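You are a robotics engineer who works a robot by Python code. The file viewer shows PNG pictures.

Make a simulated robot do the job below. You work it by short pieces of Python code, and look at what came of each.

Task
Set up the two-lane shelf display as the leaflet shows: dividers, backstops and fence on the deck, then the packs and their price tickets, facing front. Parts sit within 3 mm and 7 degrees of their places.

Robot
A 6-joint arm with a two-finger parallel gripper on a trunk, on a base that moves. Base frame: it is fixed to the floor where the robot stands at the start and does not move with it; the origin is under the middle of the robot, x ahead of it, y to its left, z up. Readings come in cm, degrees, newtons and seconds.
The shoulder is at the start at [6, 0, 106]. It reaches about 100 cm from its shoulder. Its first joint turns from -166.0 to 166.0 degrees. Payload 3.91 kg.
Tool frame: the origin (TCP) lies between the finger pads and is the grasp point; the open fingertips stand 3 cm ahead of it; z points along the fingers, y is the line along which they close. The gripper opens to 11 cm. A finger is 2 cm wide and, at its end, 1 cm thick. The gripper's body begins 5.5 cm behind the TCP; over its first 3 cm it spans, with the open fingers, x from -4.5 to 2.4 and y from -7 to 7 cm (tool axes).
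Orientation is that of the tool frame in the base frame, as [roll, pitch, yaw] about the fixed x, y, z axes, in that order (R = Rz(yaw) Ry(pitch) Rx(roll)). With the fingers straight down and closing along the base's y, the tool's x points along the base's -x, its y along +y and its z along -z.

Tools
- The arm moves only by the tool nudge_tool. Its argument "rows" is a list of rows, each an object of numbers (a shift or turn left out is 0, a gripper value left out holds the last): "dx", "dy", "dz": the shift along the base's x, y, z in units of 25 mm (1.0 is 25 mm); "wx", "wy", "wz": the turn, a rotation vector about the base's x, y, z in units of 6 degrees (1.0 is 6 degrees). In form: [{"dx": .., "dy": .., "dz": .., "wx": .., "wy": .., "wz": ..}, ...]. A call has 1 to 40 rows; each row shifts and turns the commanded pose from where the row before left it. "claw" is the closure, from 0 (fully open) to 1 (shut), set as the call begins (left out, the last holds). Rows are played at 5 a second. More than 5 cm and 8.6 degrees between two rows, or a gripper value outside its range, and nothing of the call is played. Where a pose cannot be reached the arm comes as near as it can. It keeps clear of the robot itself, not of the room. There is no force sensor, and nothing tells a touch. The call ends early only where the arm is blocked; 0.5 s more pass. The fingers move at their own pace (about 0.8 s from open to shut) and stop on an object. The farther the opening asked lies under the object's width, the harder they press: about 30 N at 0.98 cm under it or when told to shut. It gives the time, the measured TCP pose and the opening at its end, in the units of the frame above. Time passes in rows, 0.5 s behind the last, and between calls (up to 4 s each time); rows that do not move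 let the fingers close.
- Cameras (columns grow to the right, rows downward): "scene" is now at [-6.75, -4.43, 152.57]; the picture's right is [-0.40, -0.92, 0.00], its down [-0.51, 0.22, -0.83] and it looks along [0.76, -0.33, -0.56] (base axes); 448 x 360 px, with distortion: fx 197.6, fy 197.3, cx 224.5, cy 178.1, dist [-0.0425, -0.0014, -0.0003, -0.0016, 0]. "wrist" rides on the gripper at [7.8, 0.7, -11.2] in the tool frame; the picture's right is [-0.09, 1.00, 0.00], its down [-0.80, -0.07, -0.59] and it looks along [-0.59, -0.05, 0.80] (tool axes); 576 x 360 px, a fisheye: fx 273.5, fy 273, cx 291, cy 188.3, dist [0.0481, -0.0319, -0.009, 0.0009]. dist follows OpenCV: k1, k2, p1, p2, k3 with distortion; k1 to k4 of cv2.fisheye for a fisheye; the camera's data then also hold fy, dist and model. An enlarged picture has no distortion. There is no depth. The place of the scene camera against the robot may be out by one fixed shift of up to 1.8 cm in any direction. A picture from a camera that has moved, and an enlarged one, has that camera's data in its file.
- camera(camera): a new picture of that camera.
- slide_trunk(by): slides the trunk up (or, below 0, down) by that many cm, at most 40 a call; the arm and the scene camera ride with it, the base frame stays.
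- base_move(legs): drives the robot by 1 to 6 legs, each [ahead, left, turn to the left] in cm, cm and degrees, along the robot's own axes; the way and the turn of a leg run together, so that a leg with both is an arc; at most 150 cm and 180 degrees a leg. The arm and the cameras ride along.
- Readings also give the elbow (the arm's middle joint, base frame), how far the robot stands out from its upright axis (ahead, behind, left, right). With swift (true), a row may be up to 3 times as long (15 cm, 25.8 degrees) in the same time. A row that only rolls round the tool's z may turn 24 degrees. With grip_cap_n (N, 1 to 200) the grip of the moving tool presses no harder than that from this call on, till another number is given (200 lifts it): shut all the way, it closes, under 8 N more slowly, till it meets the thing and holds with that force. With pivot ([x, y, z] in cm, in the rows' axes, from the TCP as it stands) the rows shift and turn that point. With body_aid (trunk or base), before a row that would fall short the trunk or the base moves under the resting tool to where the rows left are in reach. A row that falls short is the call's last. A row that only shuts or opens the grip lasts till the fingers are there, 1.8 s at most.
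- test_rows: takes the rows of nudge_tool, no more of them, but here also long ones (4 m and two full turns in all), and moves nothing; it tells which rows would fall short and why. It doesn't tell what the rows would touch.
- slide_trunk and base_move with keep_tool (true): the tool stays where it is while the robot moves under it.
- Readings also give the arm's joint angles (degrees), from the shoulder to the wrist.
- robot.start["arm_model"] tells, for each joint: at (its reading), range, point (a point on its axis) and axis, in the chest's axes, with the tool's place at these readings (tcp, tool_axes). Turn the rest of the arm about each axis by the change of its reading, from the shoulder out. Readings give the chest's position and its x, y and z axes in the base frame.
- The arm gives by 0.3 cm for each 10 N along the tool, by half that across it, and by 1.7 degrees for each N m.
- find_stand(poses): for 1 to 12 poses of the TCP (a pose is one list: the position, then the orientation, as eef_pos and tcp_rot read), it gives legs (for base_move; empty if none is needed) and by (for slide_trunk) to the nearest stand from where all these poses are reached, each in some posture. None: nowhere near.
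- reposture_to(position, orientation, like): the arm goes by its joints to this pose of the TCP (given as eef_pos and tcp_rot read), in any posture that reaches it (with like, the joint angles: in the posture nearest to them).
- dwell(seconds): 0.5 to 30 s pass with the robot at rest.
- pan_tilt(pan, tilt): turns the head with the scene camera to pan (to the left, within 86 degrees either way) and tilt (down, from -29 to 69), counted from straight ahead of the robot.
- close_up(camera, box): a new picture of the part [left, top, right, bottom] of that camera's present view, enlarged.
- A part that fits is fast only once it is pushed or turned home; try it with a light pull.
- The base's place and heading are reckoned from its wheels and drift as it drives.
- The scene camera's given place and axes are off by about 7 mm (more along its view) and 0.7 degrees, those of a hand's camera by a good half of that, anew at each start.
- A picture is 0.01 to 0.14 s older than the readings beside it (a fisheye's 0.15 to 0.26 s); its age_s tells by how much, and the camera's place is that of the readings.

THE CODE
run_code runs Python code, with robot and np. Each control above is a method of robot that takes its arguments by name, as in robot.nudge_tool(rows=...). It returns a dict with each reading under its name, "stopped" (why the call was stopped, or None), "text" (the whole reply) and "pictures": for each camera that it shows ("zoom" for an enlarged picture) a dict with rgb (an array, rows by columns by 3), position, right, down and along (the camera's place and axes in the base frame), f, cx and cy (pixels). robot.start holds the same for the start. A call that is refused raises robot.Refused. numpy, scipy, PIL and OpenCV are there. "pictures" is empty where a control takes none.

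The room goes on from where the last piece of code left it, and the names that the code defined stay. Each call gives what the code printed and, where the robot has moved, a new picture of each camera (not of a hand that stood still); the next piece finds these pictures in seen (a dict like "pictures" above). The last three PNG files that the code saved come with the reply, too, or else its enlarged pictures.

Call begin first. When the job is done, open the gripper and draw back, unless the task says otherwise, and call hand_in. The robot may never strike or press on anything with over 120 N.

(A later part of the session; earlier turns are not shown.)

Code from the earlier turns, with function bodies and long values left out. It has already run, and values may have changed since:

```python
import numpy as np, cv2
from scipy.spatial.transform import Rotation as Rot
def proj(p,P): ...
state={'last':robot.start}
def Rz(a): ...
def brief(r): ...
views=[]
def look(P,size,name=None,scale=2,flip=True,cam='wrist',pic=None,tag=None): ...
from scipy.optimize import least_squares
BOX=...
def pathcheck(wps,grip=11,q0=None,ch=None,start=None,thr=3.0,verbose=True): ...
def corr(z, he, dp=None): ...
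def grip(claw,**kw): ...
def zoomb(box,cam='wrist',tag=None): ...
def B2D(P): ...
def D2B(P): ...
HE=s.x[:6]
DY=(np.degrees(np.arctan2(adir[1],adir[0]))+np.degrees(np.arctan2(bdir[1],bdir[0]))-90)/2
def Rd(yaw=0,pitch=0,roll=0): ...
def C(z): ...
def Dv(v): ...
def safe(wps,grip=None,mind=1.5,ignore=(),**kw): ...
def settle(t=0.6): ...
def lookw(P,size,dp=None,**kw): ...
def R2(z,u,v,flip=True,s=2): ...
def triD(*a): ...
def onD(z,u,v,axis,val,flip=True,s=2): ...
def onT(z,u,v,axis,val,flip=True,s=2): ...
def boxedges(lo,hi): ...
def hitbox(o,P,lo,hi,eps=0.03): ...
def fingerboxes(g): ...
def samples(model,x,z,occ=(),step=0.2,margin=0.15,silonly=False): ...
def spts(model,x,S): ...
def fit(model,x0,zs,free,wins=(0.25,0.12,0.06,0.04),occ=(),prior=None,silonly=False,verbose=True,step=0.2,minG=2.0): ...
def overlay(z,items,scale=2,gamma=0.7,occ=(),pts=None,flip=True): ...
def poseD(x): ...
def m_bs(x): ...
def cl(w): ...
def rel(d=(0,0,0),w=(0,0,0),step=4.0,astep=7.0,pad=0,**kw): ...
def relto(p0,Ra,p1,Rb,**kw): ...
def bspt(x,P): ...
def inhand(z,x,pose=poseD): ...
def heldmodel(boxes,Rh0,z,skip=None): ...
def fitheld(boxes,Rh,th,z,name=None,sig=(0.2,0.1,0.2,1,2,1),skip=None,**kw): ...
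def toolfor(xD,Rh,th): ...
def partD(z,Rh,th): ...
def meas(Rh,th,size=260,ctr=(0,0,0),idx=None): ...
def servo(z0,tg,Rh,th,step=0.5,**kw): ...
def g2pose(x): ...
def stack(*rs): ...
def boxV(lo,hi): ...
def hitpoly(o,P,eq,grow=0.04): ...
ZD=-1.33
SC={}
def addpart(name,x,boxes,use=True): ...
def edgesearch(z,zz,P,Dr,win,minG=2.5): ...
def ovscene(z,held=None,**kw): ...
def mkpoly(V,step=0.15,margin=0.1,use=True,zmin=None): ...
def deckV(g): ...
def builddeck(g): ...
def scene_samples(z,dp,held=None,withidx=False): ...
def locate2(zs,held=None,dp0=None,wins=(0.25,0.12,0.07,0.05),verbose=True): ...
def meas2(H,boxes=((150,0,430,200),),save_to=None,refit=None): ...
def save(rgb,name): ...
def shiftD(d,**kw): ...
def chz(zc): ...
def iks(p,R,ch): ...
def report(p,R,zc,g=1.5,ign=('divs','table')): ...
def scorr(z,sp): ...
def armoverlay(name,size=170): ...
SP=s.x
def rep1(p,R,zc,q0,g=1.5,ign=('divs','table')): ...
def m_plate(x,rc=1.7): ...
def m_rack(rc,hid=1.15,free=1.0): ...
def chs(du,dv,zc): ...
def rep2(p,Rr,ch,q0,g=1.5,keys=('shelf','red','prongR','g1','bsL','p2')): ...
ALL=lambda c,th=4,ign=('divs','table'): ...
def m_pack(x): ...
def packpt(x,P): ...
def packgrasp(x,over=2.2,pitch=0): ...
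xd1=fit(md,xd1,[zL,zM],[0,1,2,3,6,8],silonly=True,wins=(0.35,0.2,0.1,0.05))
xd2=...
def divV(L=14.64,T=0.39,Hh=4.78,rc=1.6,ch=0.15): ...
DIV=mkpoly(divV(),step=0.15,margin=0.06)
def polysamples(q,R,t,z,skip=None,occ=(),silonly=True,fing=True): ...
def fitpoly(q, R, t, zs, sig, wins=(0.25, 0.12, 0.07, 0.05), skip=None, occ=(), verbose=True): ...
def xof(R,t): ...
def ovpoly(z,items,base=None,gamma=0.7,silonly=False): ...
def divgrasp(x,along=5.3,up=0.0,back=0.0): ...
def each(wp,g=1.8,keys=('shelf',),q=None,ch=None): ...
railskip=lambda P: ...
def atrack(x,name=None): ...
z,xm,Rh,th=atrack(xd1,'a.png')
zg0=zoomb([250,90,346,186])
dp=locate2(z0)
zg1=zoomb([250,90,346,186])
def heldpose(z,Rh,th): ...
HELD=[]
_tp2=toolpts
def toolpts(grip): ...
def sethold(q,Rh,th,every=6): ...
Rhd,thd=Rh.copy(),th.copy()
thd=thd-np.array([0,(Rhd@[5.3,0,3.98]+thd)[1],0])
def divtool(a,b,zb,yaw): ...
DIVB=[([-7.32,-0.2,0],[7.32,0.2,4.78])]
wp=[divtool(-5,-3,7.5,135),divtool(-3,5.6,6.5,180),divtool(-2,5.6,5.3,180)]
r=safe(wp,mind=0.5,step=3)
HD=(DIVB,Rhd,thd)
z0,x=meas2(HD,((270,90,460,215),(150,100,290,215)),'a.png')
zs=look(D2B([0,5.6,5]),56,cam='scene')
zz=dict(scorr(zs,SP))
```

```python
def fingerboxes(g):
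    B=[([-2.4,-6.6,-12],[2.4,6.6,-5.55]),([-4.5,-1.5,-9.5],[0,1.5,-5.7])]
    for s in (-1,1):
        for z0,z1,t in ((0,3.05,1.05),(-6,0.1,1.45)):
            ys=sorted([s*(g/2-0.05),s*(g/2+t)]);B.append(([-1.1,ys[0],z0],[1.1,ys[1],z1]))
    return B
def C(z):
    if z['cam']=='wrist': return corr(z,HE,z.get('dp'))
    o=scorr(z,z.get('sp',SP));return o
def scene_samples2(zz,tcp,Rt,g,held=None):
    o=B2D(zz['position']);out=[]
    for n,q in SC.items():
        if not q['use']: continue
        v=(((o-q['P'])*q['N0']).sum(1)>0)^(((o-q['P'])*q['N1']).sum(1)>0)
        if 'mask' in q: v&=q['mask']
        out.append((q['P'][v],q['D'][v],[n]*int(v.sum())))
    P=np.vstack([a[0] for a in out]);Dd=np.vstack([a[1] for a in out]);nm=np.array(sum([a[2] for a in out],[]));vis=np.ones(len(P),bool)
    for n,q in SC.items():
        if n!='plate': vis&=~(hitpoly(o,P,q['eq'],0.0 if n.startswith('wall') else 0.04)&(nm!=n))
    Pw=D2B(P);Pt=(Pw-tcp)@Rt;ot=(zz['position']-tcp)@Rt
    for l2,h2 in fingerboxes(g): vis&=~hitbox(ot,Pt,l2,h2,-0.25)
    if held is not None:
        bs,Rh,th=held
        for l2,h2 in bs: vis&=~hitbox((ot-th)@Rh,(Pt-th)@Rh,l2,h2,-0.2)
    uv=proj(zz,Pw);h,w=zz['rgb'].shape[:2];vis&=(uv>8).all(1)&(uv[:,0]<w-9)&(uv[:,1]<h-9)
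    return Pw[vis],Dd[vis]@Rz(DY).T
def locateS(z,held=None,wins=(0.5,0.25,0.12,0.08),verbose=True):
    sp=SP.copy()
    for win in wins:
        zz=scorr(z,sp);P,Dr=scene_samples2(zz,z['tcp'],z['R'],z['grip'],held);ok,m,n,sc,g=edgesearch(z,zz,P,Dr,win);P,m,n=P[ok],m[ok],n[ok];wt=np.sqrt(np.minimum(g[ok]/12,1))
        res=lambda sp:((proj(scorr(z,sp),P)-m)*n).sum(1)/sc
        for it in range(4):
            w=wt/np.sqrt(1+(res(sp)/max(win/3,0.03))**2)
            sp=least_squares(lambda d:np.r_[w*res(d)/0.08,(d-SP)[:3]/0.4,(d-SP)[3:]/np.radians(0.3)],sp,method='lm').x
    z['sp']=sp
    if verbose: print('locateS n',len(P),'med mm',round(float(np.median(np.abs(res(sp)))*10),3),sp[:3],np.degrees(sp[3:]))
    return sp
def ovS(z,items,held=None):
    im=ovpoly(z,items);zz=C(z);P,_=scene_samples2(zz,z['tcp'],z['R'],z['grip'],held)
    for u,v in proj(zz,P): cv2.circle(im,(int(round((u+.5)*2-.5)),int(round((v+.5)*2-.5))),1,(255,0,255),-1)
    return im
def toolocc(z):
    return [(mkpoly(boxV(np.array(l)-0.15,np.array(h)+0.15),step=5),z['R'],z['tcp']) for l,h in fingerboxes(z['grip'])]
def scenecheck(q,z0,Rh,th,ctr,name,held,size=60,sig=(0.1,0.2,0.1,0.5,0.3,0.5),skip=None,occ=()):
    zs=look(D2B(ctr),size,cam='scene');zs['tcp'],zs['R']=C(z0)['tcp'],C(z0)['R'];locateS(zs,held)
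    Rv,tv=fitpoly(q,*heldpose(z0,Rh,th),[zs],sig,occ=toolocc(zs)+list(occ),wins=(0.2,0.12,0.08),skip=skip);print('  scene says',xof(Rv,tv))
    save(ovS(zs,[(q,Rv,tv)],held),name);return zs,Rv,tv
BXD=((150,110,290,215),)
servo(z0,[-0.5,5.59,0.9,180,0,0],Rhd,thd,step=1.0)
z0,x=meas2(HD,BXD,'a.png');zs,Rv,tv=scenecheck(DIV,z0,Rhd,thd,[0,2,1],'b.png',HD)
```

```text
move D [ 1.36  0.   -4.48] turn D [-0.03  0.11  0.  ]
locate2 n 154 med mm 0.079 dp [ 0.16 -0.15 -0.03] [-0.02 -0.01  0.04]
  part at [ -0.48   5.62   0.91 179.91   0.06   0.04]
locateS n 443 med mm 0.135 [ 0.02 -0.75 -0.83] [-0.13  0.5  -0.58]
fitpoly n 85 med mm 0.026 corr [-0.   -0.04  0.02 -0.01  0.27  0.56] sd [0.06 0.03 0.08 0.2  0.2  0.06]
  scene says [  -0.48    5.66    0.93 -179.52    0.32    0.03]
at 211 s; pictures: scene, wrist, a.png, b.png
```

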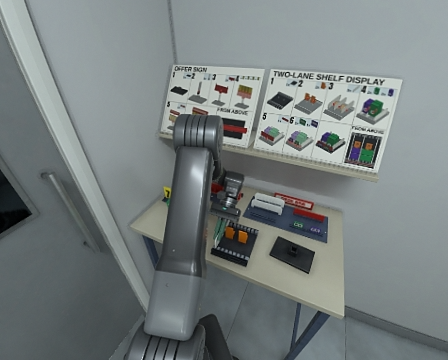

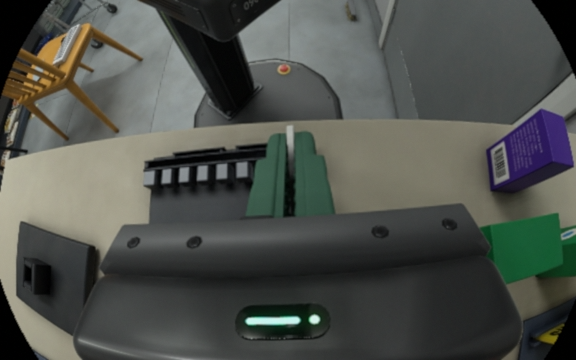

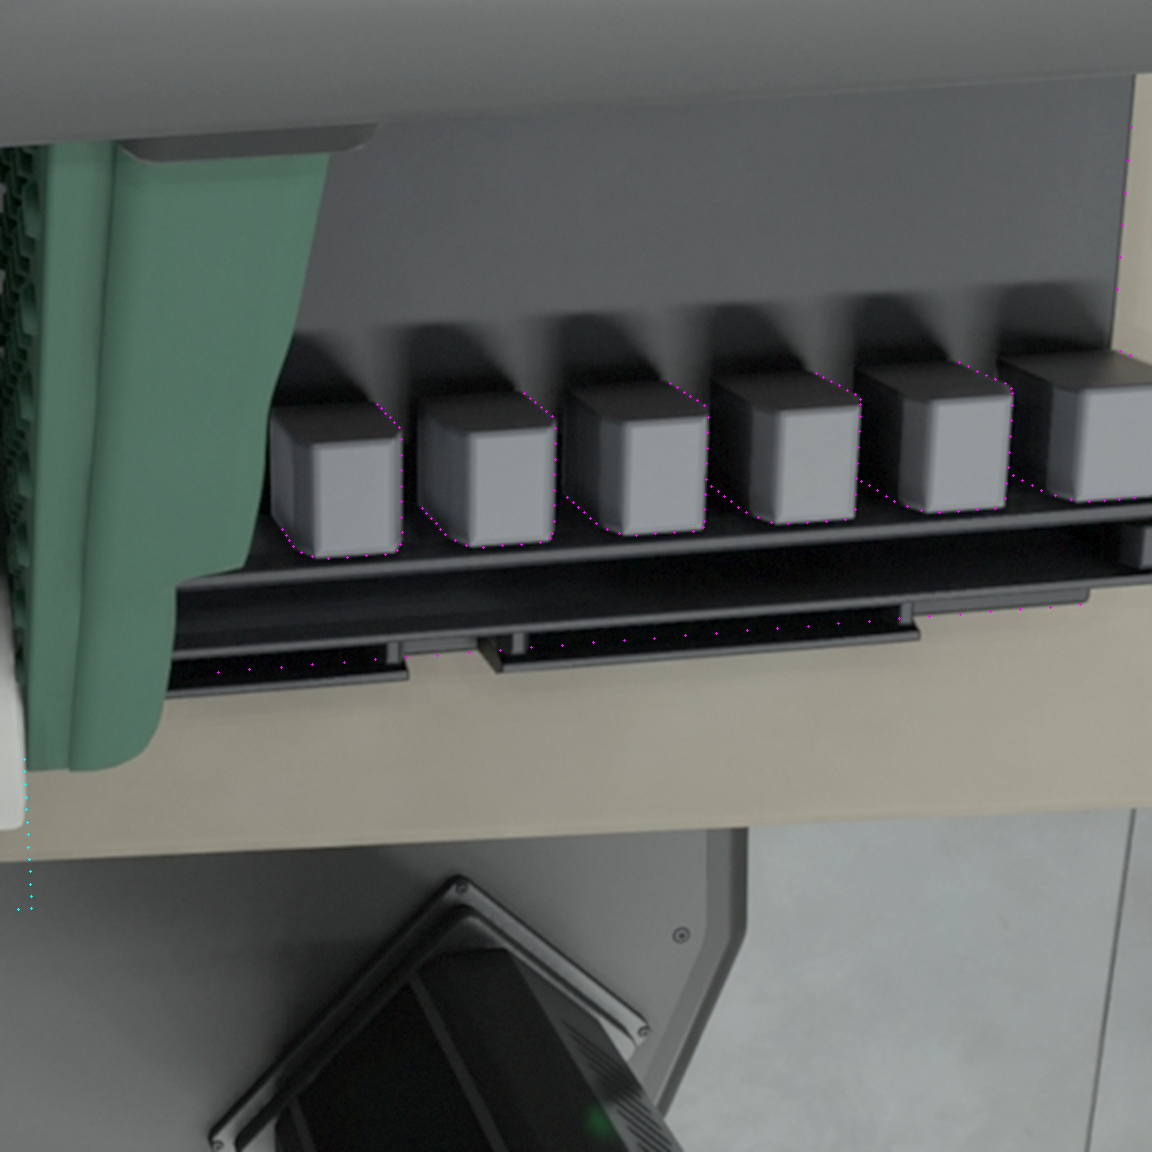

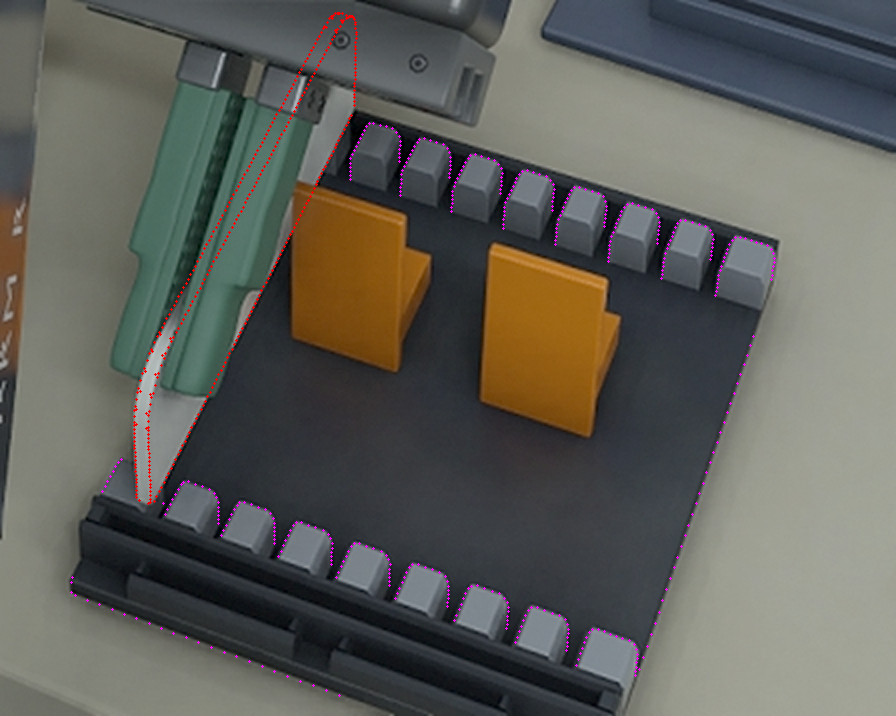

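```python
def blend(z0,Rh,th,Rv,tv,k=0.6):
    zz=C(z0);R2_=zz['R'].T@Rv;t2=zz['R'].T@(tv-zz['tcp'])
    return Rot.from_rotvec(k*Rot.from_matrix(R2_@Rh.T).as_rotvec()).as_matrix()@Rh,th+k*(t2-th)
SP=zs['sp'].copy()
Rhd,thd=blend(z0,Rhd,thd,Rv,tv);HD=(DIVB,Rhd,thd)
TG=np.array([0,5.59,0.3,180,0,0])
servo(z0,TG,Rhd,thd,step=0.3);z0,x=meas2(HD,BXD);zs,Rv,tv=scenecheck(DIV,z0,Rhd,thd,[0,2,1],'b.png',HD)
```

```text
move D [ 0.5  -0.04 -0.61] turn D [ 0.03  0.21 -0.25]
locate2 n 163 med mm 0.083 dp [ 0.05 -0.06  0.01] [-0.02  0.02 -0.01]
  part at [   0.04    5.62    0.38 -179.69    0.27   -0.  ]
locateS n 435 med mm 0.137 [ 0.05 -0.74 -0.82] [-0.14  0.52 -0.58]
fitpoly n 85 med mm 0.014 corr [-0.   -0.01 -0.02  0.19 -0.04  0.21] sd [0.06 0.02 0.08 0.21 0.2  0.06]
  scene says [   0.04    5.63    0.37 -179.48    0.23    0.19]
at 213 s; pictures: scene, wrist, b.png
```

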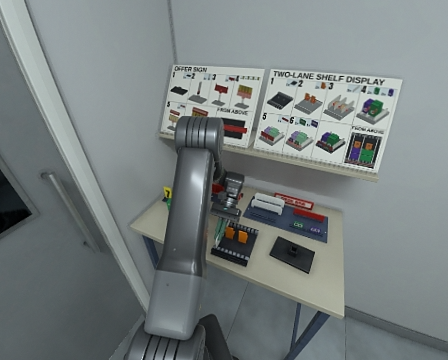

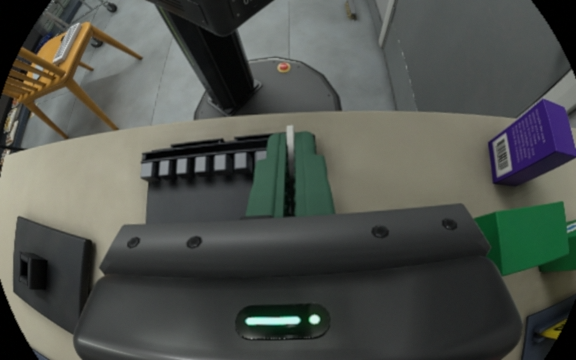

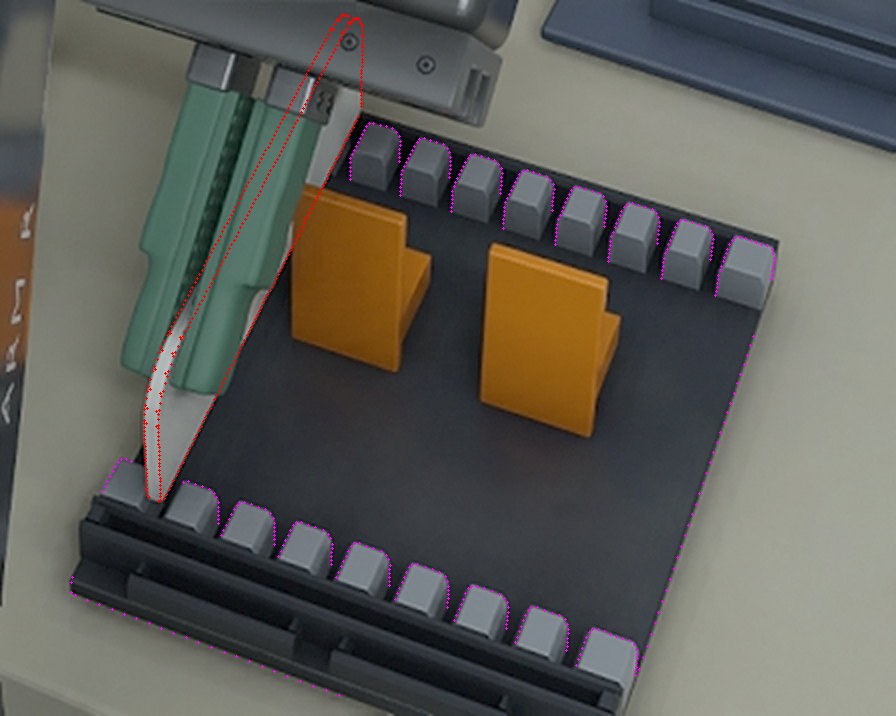

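```python
Rhd,thd=blend(z0,Rhd,thd,Rv,tv);HD=(DIVB,Rhd,thd)
TG[2]=0.15;servo(z0,TG,Rhd,thd,step=0.2);z0,x=meas2(HD,BXD)
shiftD([-x[0]*0.6,(5.59-x[1])*0.6,-0.75],step=0.15);z0,x=meas2(HD,BXD);zs,Rv,tv=scenecheck(DIV,z0,Rhd,thd,[0,2,1],'b.png',HD,skip=lambda P:(np.abs(P[:,0])>5.9)&(P[:,2]<1.6))
```

```text
move D [-0.02 -0.02 -0.21] turn D [ 0.11  0.25 -0.43]
locate2 n 151 med mm 0.086 dp [ 0.06 -0.13  0.06] [-0.02  0.02  0.04]
  part at [  0.01   5.61   0.16 179.83  -0.18   0.24]
  shift [-0.01 -0.01 -0.75]
locate2 n 141 med mm 0.078 dp [ 0.1  -0.07  0.02] [-0.03  0.01 -0.  ]
  part at [ -0.05   5.62  -0.64 179.97  -0.5   -0.1 ]
locateS n 404 med mm 0.135 [ 0.03 -0.74 -0.83] [-0.14  0.5  -0.58]
fitpoly n 44 med mm 0.011 corr [-0.   -0.    0.   -0.07 -0.01  0.03] sd [0.06 0.03 0.09 0.27 0.28 0.12]
  scene says [  -0.05    5.62   -0.64 -180.     -0.52   -0.18]
at 216 s; pictures: scene, wrist, b.png
```

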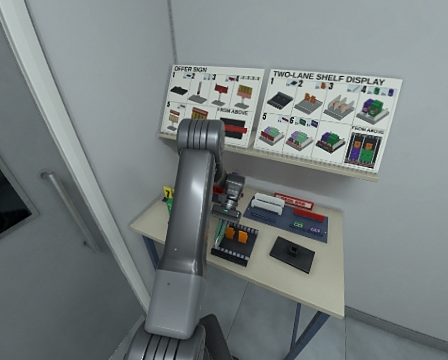

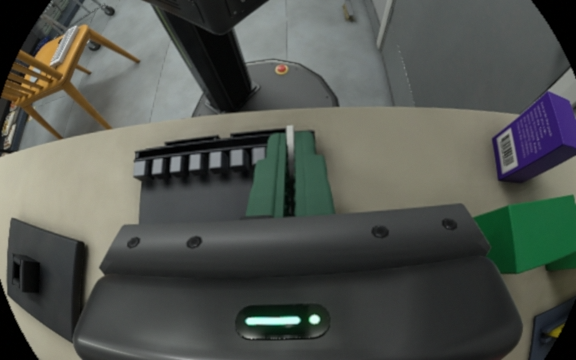

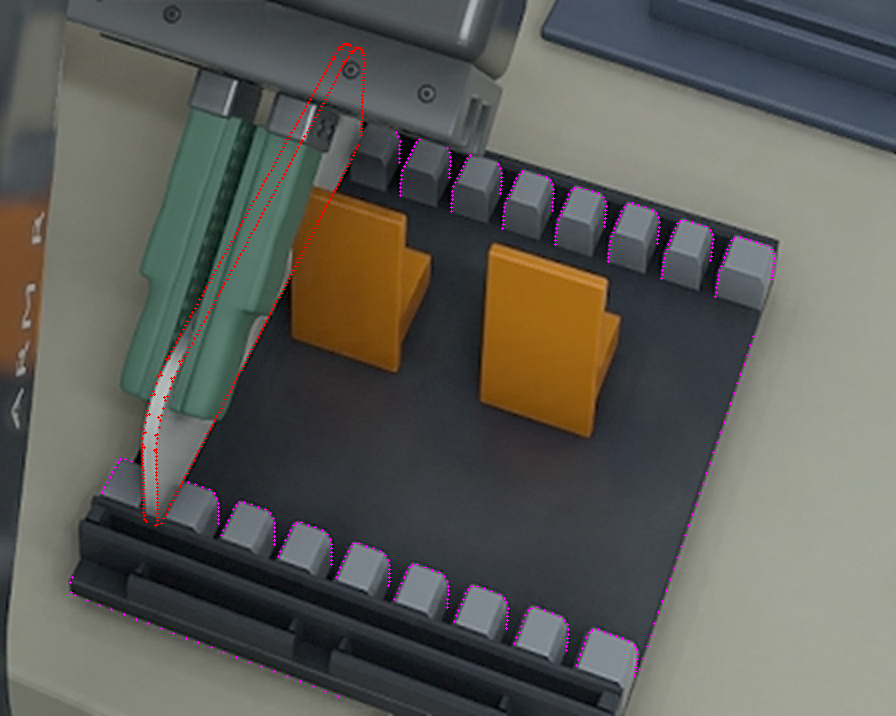

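```python
shiftD([0.02,-0.02,-0.55],step=0.15);z0,x=meas2(HD,BXD)
shiftD([0,0,-0.2],step=0.1);z0,x=meas2(HD,BXD)
shiftD([0,0,-0.2],step=0.1);z0,x=meas2(HD,BXD)
zs,Rv,tv=scenecheck(DIV,z0,Rhd,thd,[0,2,1],'b.png',HD,skip=lambda P:(np.abs(P[:,0])>5.9)&(P[:,2]<1.6))
```

```text
shift [ 0.02 -0.02 -0.55]
locate2 n 141 med mm 0.074 dp [-0.08 -0.08  0.09] [-0.02  0.02  0.02]
  part at [ -0.05   5.55  -1.13 179.99  -0.43  -0.14]
  shift [ 0.   0.  -0.2]
locate2 n 133 med mm 0.078 dp [ 0.07 -0.17  0.06] [-0.03  0.    0.04]
  part at [ -0.06   5.6   -1.34 179.9   -0.44  -0.08]
  shift [ 0.   0.  -0.2]
locate2 n 132 med mm 0.079 dp [-0.01 -0.12  0.03] [-0.02  0.    0.03]
  part at [ -0.05   5.57  -1.33 179.9   -0.43  -0.27]
locateS n 379 med mm 0.136 [ 0.07 -0.73 -0.86] [-0.15  0.52 -0.58]
fitpoly n 38 med mm 0.129 corr [-0.02 -0.01  0.01 -0.03  0.03  0.13] sd [0.06 0.03 0.09 0.29 0.28 0.13]
  scene says [  -0.03    5.58   -1.32 -179.97   -0.4    -0.3 ]
at 220 s; pictures: scene, wrist, b.png
```

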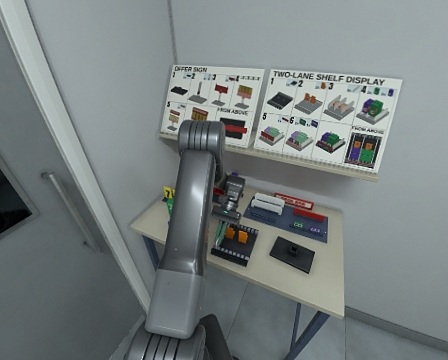

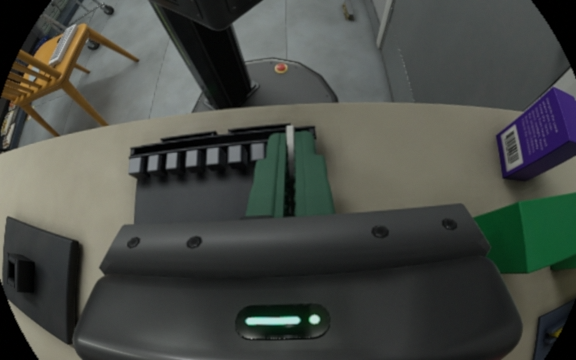

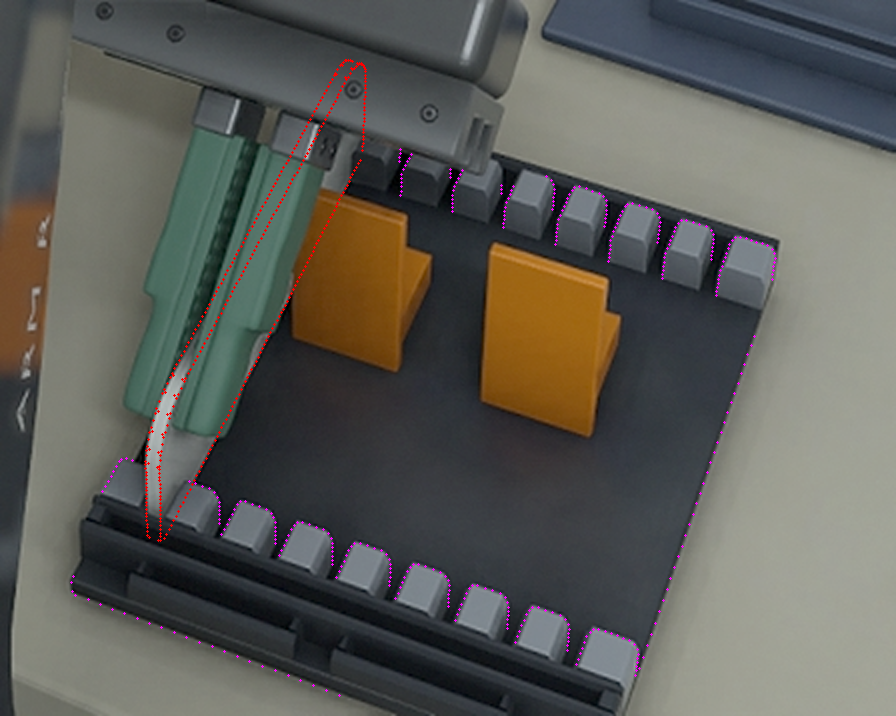

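```python
shiftD([0,0,0.2],step=0.1);r=grip(cl(1.8));sethold(None,None,None)
shiftD([-1.0,0,3.2],step=1.0);shiftD([-2,0,3.5],step=2)
SC['divL']=mkpoly(np.array(divV())+[0,5.59,ZD],use=False)
BOX['dL']=([51.7,33.8,88],[66.5,34.7,93.5])
def todivider(x):
    r=safe([divtool(-5,-3,7.5,135),divtool(-1,-8,7.5,88)],mind=1.5,step=3)
    r=robot.slide_trunk(by=91-state['last']['chest position'][2],keep_tool=True);state['last']=r;print(r['chest position'])
    wp=[divgrasp(np.r_[xd1[0]-9,xd1[1:]],3,3.5),divgrasp(np.r_[xd1[0]-6,xd1[1:]],5,2.0),divgrasp(np.r_[xd1[0]-3.5,xd1[1:]],8.0,1.2),divgrasp(x,8.0,1.2)]
    r=safe(wp,mind=1.0,ignore=('divs',),step=2);settle()
    z,xm,Rh,th=atrack(x,'a.png');return z,xm,Rh,th
z,xm,Rh,th=todivider(xd2)
save(ovscene(views[-2]),'b.png')
```

```text
shift [0.  0.  0.2]
  shift [-1.   0.   3.2]
  shift [-2.   0.   3.5]
q end [64.44 39.23  0.   87.44 49.9  77.8  52.22] {}
t 225.8 pos [55.31, -19.8, 102.85] rot [180.0, -50.8, 87.6] grip 1.79 J [51.6, 41.7, 0.0, 85.7, 30.5, 94.6, 31.4] stopped None
t 228.1 pos [57.2, -27.36, 102.78] rot [-179.6, -50.8, 41.4] grip 1.79 J [64.1, 39.4, 0.0, 87.2, 49.6, 78.0, 52.4] stopped None
[22.89, 5.92, 90.97]
q end [55.5  54.82  0.   38.06 50.59 93.21 83.63] {'shelf': (1.4, 'L4'), 'prongR': (2.9, 'T[1.0, -1.9, 3.0]'), 'divs': (0.1, 'T[-1.0, 1.9, 1.5]'), 'bsR': (1.3, 'T[-1.0, -1.9, 3.0]')}
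t 233.0 pos [62.32, -34.35, 97.39] rot [179.8, -51.1, 41.3] grip 1.79 J [62.7, 37.2, 0.0, 66.2, 49.1, 91.9, 70.8] stopped None
t 233.8 pos [65.92, -35.16, 95.8] rot [179.9, -50.9, 41.4] grip 1.79 J [59.9, 40.8, 0.0, 62.7, 49.7, 89.8, 72.5] stopped None
t 234.8 pos [69.86, -35.01, 94.95] rot [179.8, -50.9, 41.4] grip 1.79 J [56.6, 43.3, 0.0, 59.6, 50.4, 87.7, 75.0] stopped None
t 236.3 pos [75.81, -41.64, 94.94] rot [-180.0, -50.9, 41.4] grip 1.79 J [55.5, 54.4, 0.0, 38.7, 50.6, 93.1, 83.3] stopped None
locate2 n 83 med mm 0.139 dp [ 0.01  0.05 -0.04] [-0.02  0.   -0.01]
fitpoly n 34 med mm 0.033 corr [-0.03  0.11 -0.   -0.05 -0.   -0.  ] sd [0.03 0.02 0.05 0.21 0.05 0.1 ]
[22.08 -7.07 -1.52 87.59 -0.   -0.05]
pad point in tool [-2.59 -0.07  0.95] normal [ 0. -1.  0.]
at 237 s; pictures: scene, wrist, a.png, b.png
```

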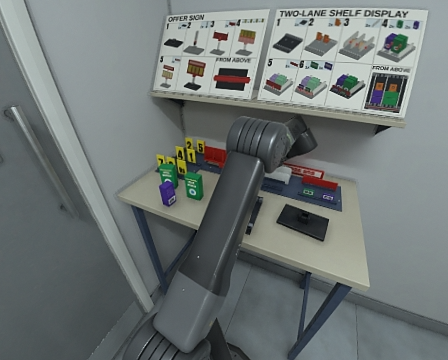

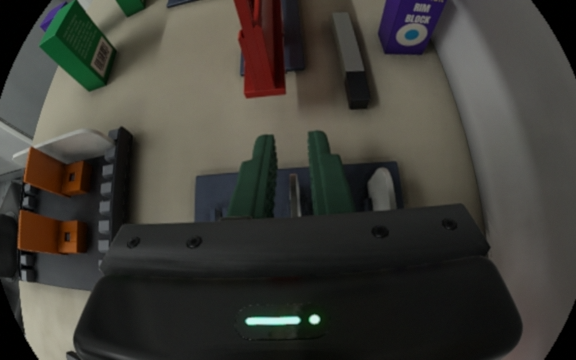

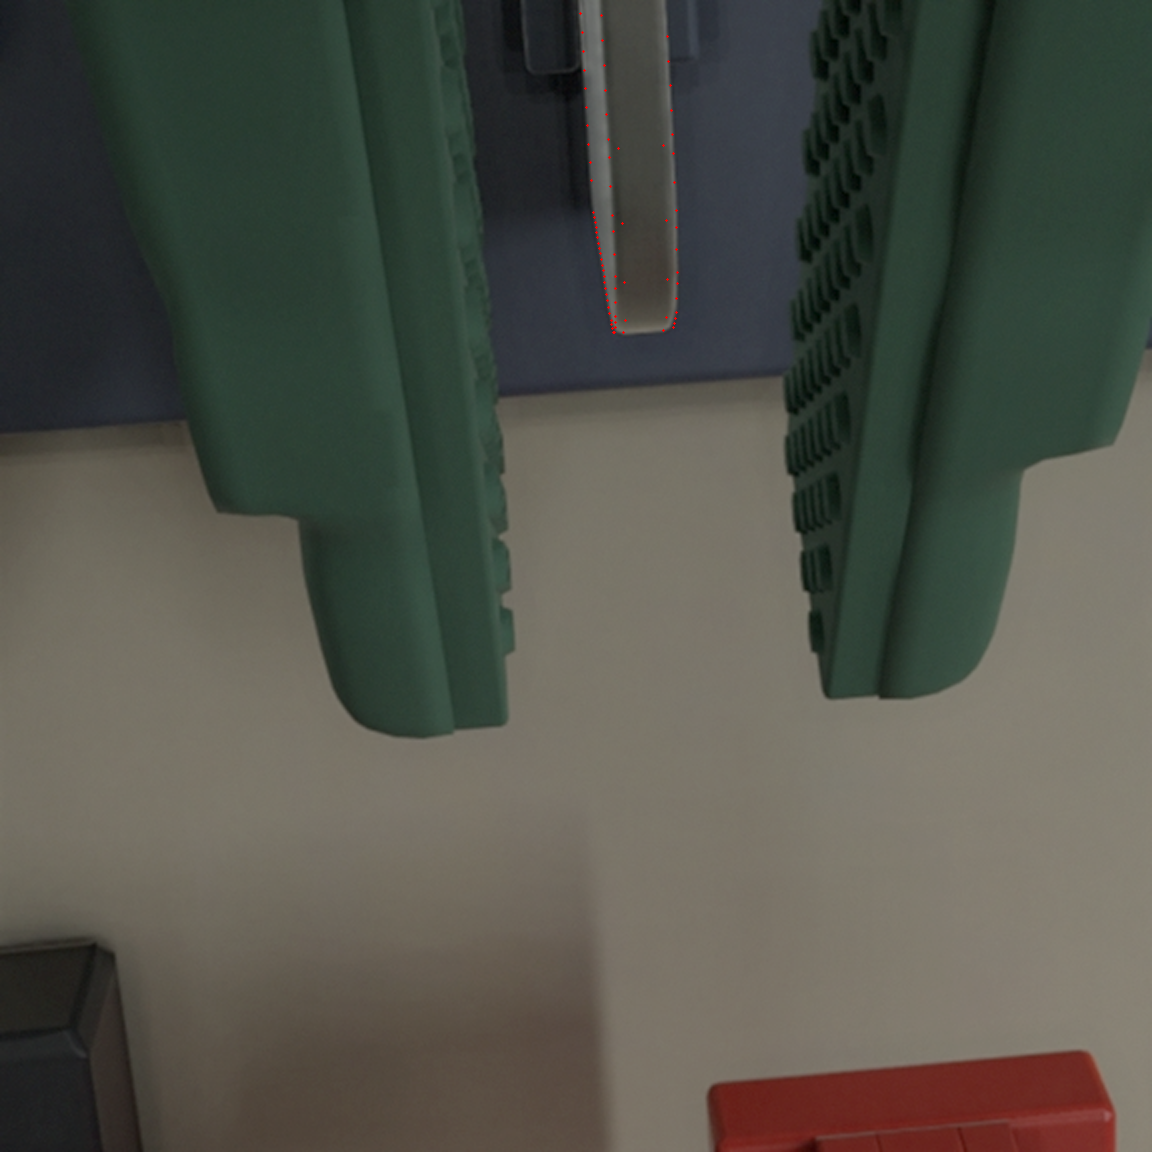

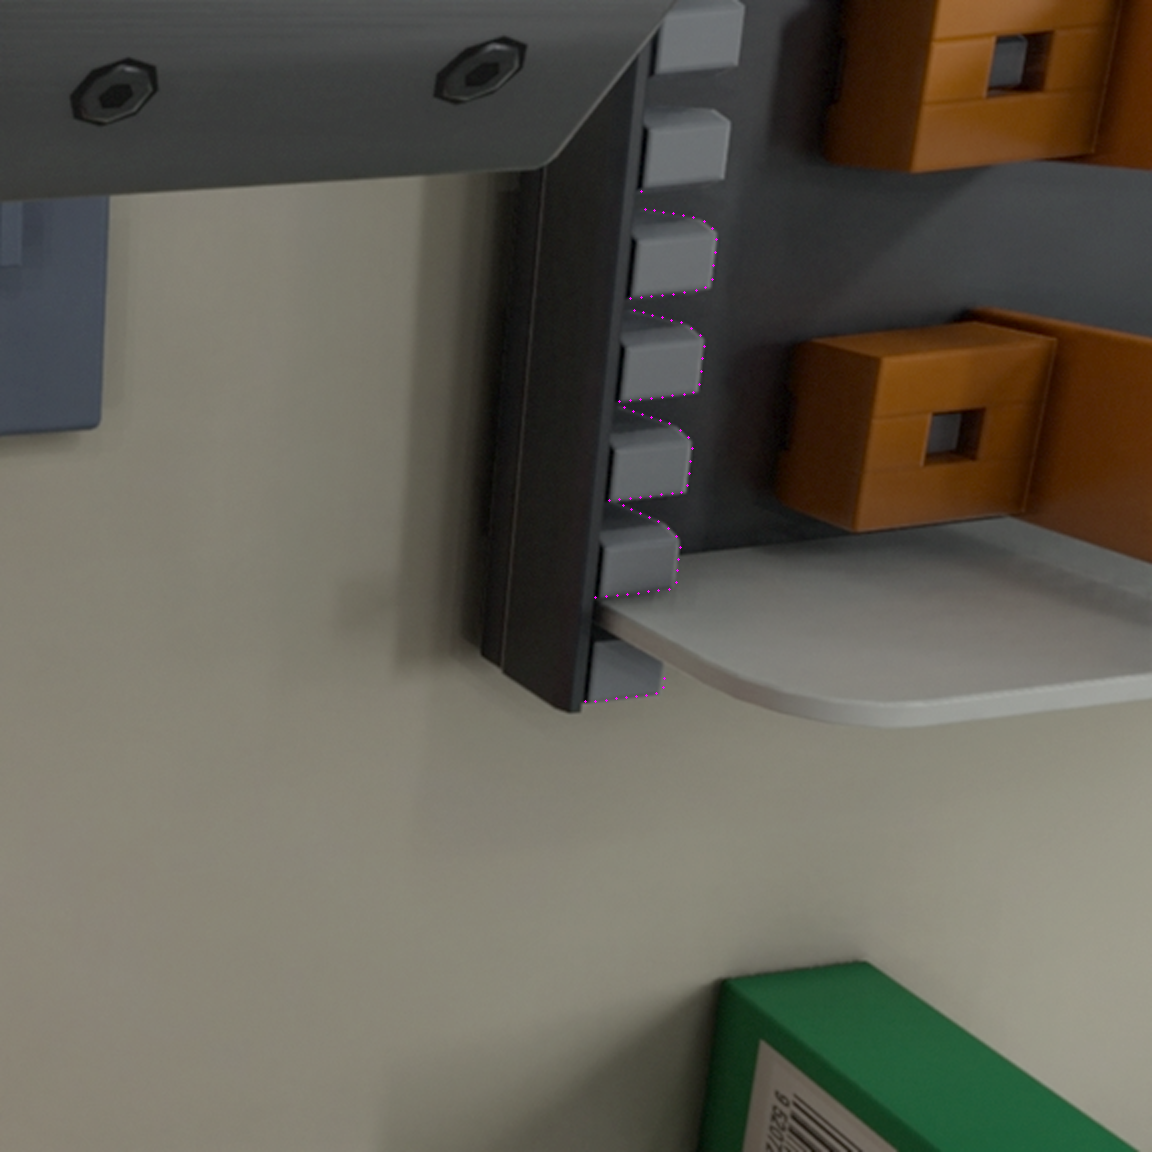

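```python
def pickdiv(z,xm,x0):
    xm[3]=87.7
    p1,R1=divgrasp(xm,5.4,0.7);relto(C(z)['tcp'],C(z)['R'],p1,R1,step=1.0);settle()
    z,xm,Rh,th=atrack(x0);xm[3]=87.7
    p1,R1=divgrasp(xm,5.4);relto(C(z)['tcp'],C(z)['R'],p1,R1,step=0.4);settle()
    z,xm,Rh,th=atrack(x0)
    e=(Rh@[5.3,0,3.98]+th)[1]
    if abs(e)>0.06:
        rel(C(z)['R'][:,1]*e*0.8);settle();z,xm,Rh,th=atrack(x0)
    r=grip(cl(1.0));r=grip(1.0);print(r['grip_width'])
    zg0=zoomb([250,90,346,186]);zg0['dp']=z['dp']
    shiftD([0,0,1.5],step=0.4);settle()
    z0=zoomb([60,100,215,215]);dp=locate2(z0);zg1=zoomb([250,90,346,186]);zg1['dp']=dp
    print(B2D(C(zg1)['tcp'])-B2D(C(zg0)['tcp']))
    th=th-np.array([0,(Rh@[5.3,0,3.98]+th)[1],0])
    save(np.hstack([ovpoly(zg0,[(DIV,*heldpose(zg0,Rh,th))]),ovpoly(zg1,[(DIV,*heldpose(zg1,Rh,th))])]),'a.png')
    zs=look(D2B([x0[0],-13,1]),50,'b.png',cam='scene')
    return Rh,th
zP2b=zoomb([340,0,450,110]);zP2b['dp']=z['dp']
Rhd,thd=pickdiv(z,xm,xd2)
```

```text
move D [-0.17 -2.5  -0.52] turn D [0.08 0.08 0.05]
locate2 n 110 med mm 0.082 dp [-0.03  0.17  0.04] [ 0.01  0.02 -0.03]
fitpoly n 51 med mm 0.041 corr [-0.06  0.09 -0.01 -0.15 -0.   -0.  ] sd [0.03 0.02 0.05 0.2  0.05 0.09]
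[22.1  -7.1  -1.52 87.59 -0.   -0.15]
pad point in tool [-0.66 -0.01  2.55] normal [ 0. -1.  0.]
  move D [-0.   -0.04 -0.73] turn D [-0.01  0.14  0.08]
locate2 n 111 med mm 0.08 dp [-0.15  0.01  0.02] [-0.01  0.02  0.02]
fitpoly n 50 med mm 0.028 corr [-0.02  0.1  -0.   -0.04 -0.    0.02] sd [0.04 0.02 0.05 0.21 0.05 0.09]
[22.09 -7.06 -1.52 87.61 -0.   -0.04]
pad point in tool [-0.08  0.01  2.27] normal [-0. -1.  0.]
0.3
  shift [0.  0.  1.5]
locate2 n 115 med mm 0.15 dp [-0.11  0.06 -0.04] [-0.03  0.02 -0.  ]
[0.07 0.11 1.61]
at 245 s; pictures: scene, wrist, a.png, b.png
```

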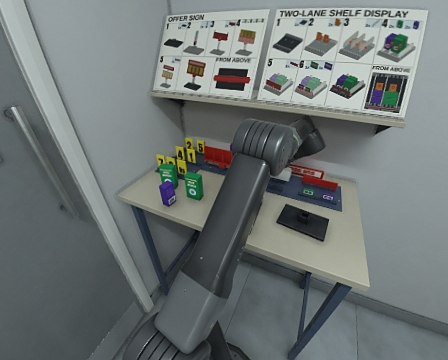

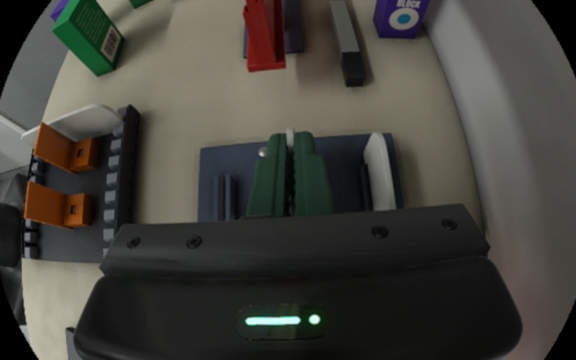

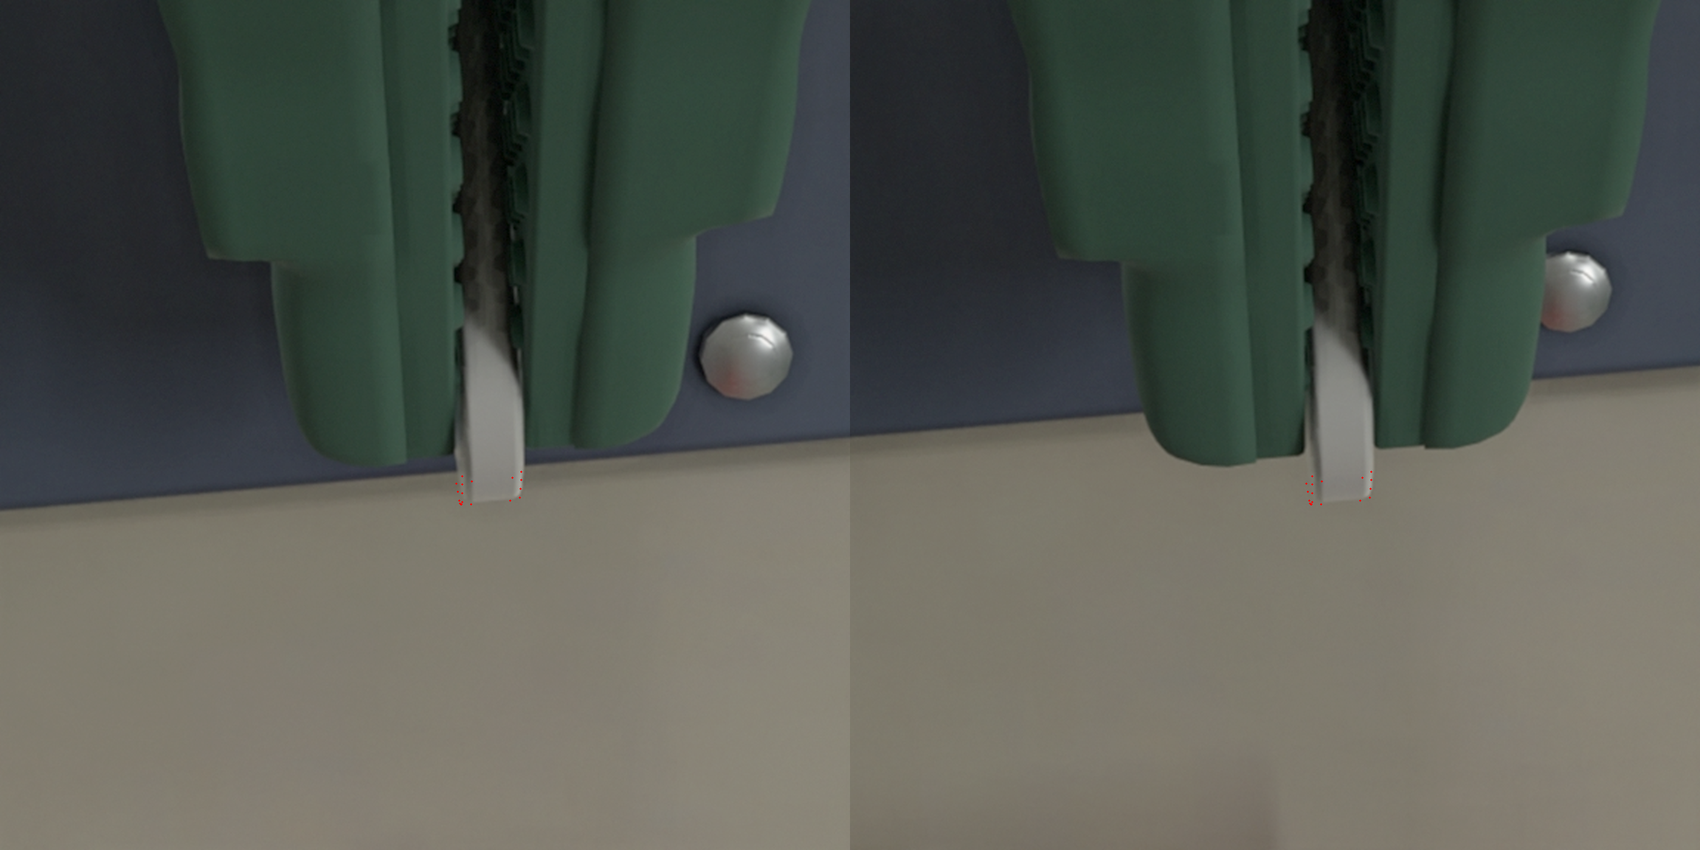

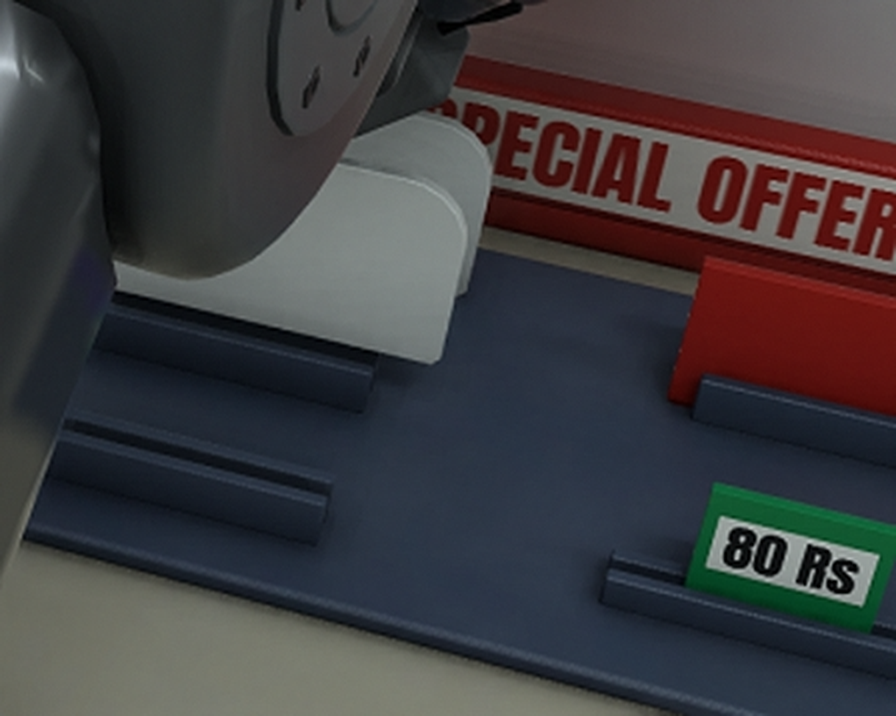

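```python
def carrydiv(a_from,b):
    global HD
    sethold(DIV,Rhd,thd);HD=(DIVB,Rhd,thd)
    shiftD([-(a_from-14.7),0.04*(a_from-14.7),0],step=0.9)
    wp=[divtool(11,-7,0.4,87.7),divtool(8.5,-7.3,2.2,87.7),divtool(4,-8,6.5,87.7),divtool(-3,-8,7.5,90)]
    r=safe(wp,mind=0.25,step=2)
    r=robot.slide_trunk(by=109-state['last']['chest position'][2],keep_tool=True);state['last']=r;print(r['chest position'])
    wp=[divtool(-5,min(-3,b-1),7.5,135),divtool(-3,b,6.7,180),divtool(-2,b,5.4,180)]
    r=safe(wp,mind=0.4,step=3)
BOX['divs']=([86.3,14.3,88],[87.5,29.9,93.3])
carrydiv(22.1,0.8)
BXD=((170,110,290,215),(300,110,420,215))
z0,x=meas2(HD,BXD,'a.png');zs,Rv,tv=scenecheck(DIV,z0,Rhd,thd,[0,0,3],'b.png',HD,size=66)
```

```text
shift [-7.4  0.3  0. ]
q end [64.73 22.35  0.   79.2  48.25 96.63 69.61] {'shelf': (1.6, 'L4'), 'table': (2.1, 'T[-2.3, 0.2, 5.8]'), 'deck': (2.1, 'T[-6.8, -0.2, 0.3]'), 'bsR': (1.8, 'T[-4.0, -0.2, 3.8]'), 'signbase': (0.7, 'T[-10.8, -0.2, -5.3]'), 'rails': (2.7, 'T[-2.9, 0.2, 5.1]')}
t 248.0 pos [66.14, -35.48, 95.96] rot [-179.6, -51.4, 41.4] grip 0.3 J [59.9, 41.4, 0.0, 61.6, 49.9, 90.7, 72.9] stopped None
t 248.9 pos [64.14, -33.69, 97.68] rot [-179.5, -51.4, 40.8] grip 0.3 J [60.8, 37.3, 0.0, 65.7, 49.9, 91.0, 72.8] stopped None
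t 250.3 pos [60.61, -30.79, 101.98] rot [-179.4, -51.4, 40.8] grip 0.3 J [62.7, 30.0, 0.0, 69.9, 49.5, 94.5, 73.9] stopped None
t 252.2 pos [55.62, -25.75, 102.93] rot [179.7, -51.3, 43.8] grip 0.3 J [65.0, 22.3, 0.0, 79.4, 48.3, 96.5, 69.1] stopped None
[23.0, 5.73, 108.9]
q end [ 36.68  49.83   0.    78.12   7.69 102.91   8.11] {'bsR': (1.5, 'T[-7.9, -0.2, -1.2]'), 'bsL': (0.9, 'T[-9.7, 0.2, -3.4]')}
t 257.5 pos [55.33, -19.74, 102.91] rot [-179.7, -51.6, 88.5] grip 0.3 J [51.4, 42.1, 0.0, 85.2, 30.3, 95.8, 31.0] stopped None
t 259.9 pos [56.9, -19.57, 102.33] rot [-179.5, -51.4, 133.0] grip 0.3 J [36.6, 47.3, 0.0, 80.2, 7.9, 103.3, 8.5] stopped None
t 260.6 pos [57.66, -20.05, 100.8] rot [-179.9, -51.2, 133.3] grip 0.3 J [36.7, 49.5, 0.0, 78.5, 7.9, 102.4, 8.2] stopped None
locate2 n 99 med mm 0.08 dp [ 0.   -0.1  -0.08] [-0.01 -0.    0.06]
  part at [ -1.9    0.82   5.29 179.79   0.22  -0.14]
locateS n 375 med mm 0.146 [ 0.16 -0.75 -0.82] [-0.13  0.56 -0.63]
fitpoly n 69 med mm 0.009 corr [-0.06 -0.12  0.04  0.21 -0.08  0.36] sd [0.06 0.02 0.08 0.2  0.22 0.06]
  scene says [  -1.83    0.94    5.33 -179.85    0.14    0.06]
at 261 s; pictures: scene, wrist, a.png, b.png
```

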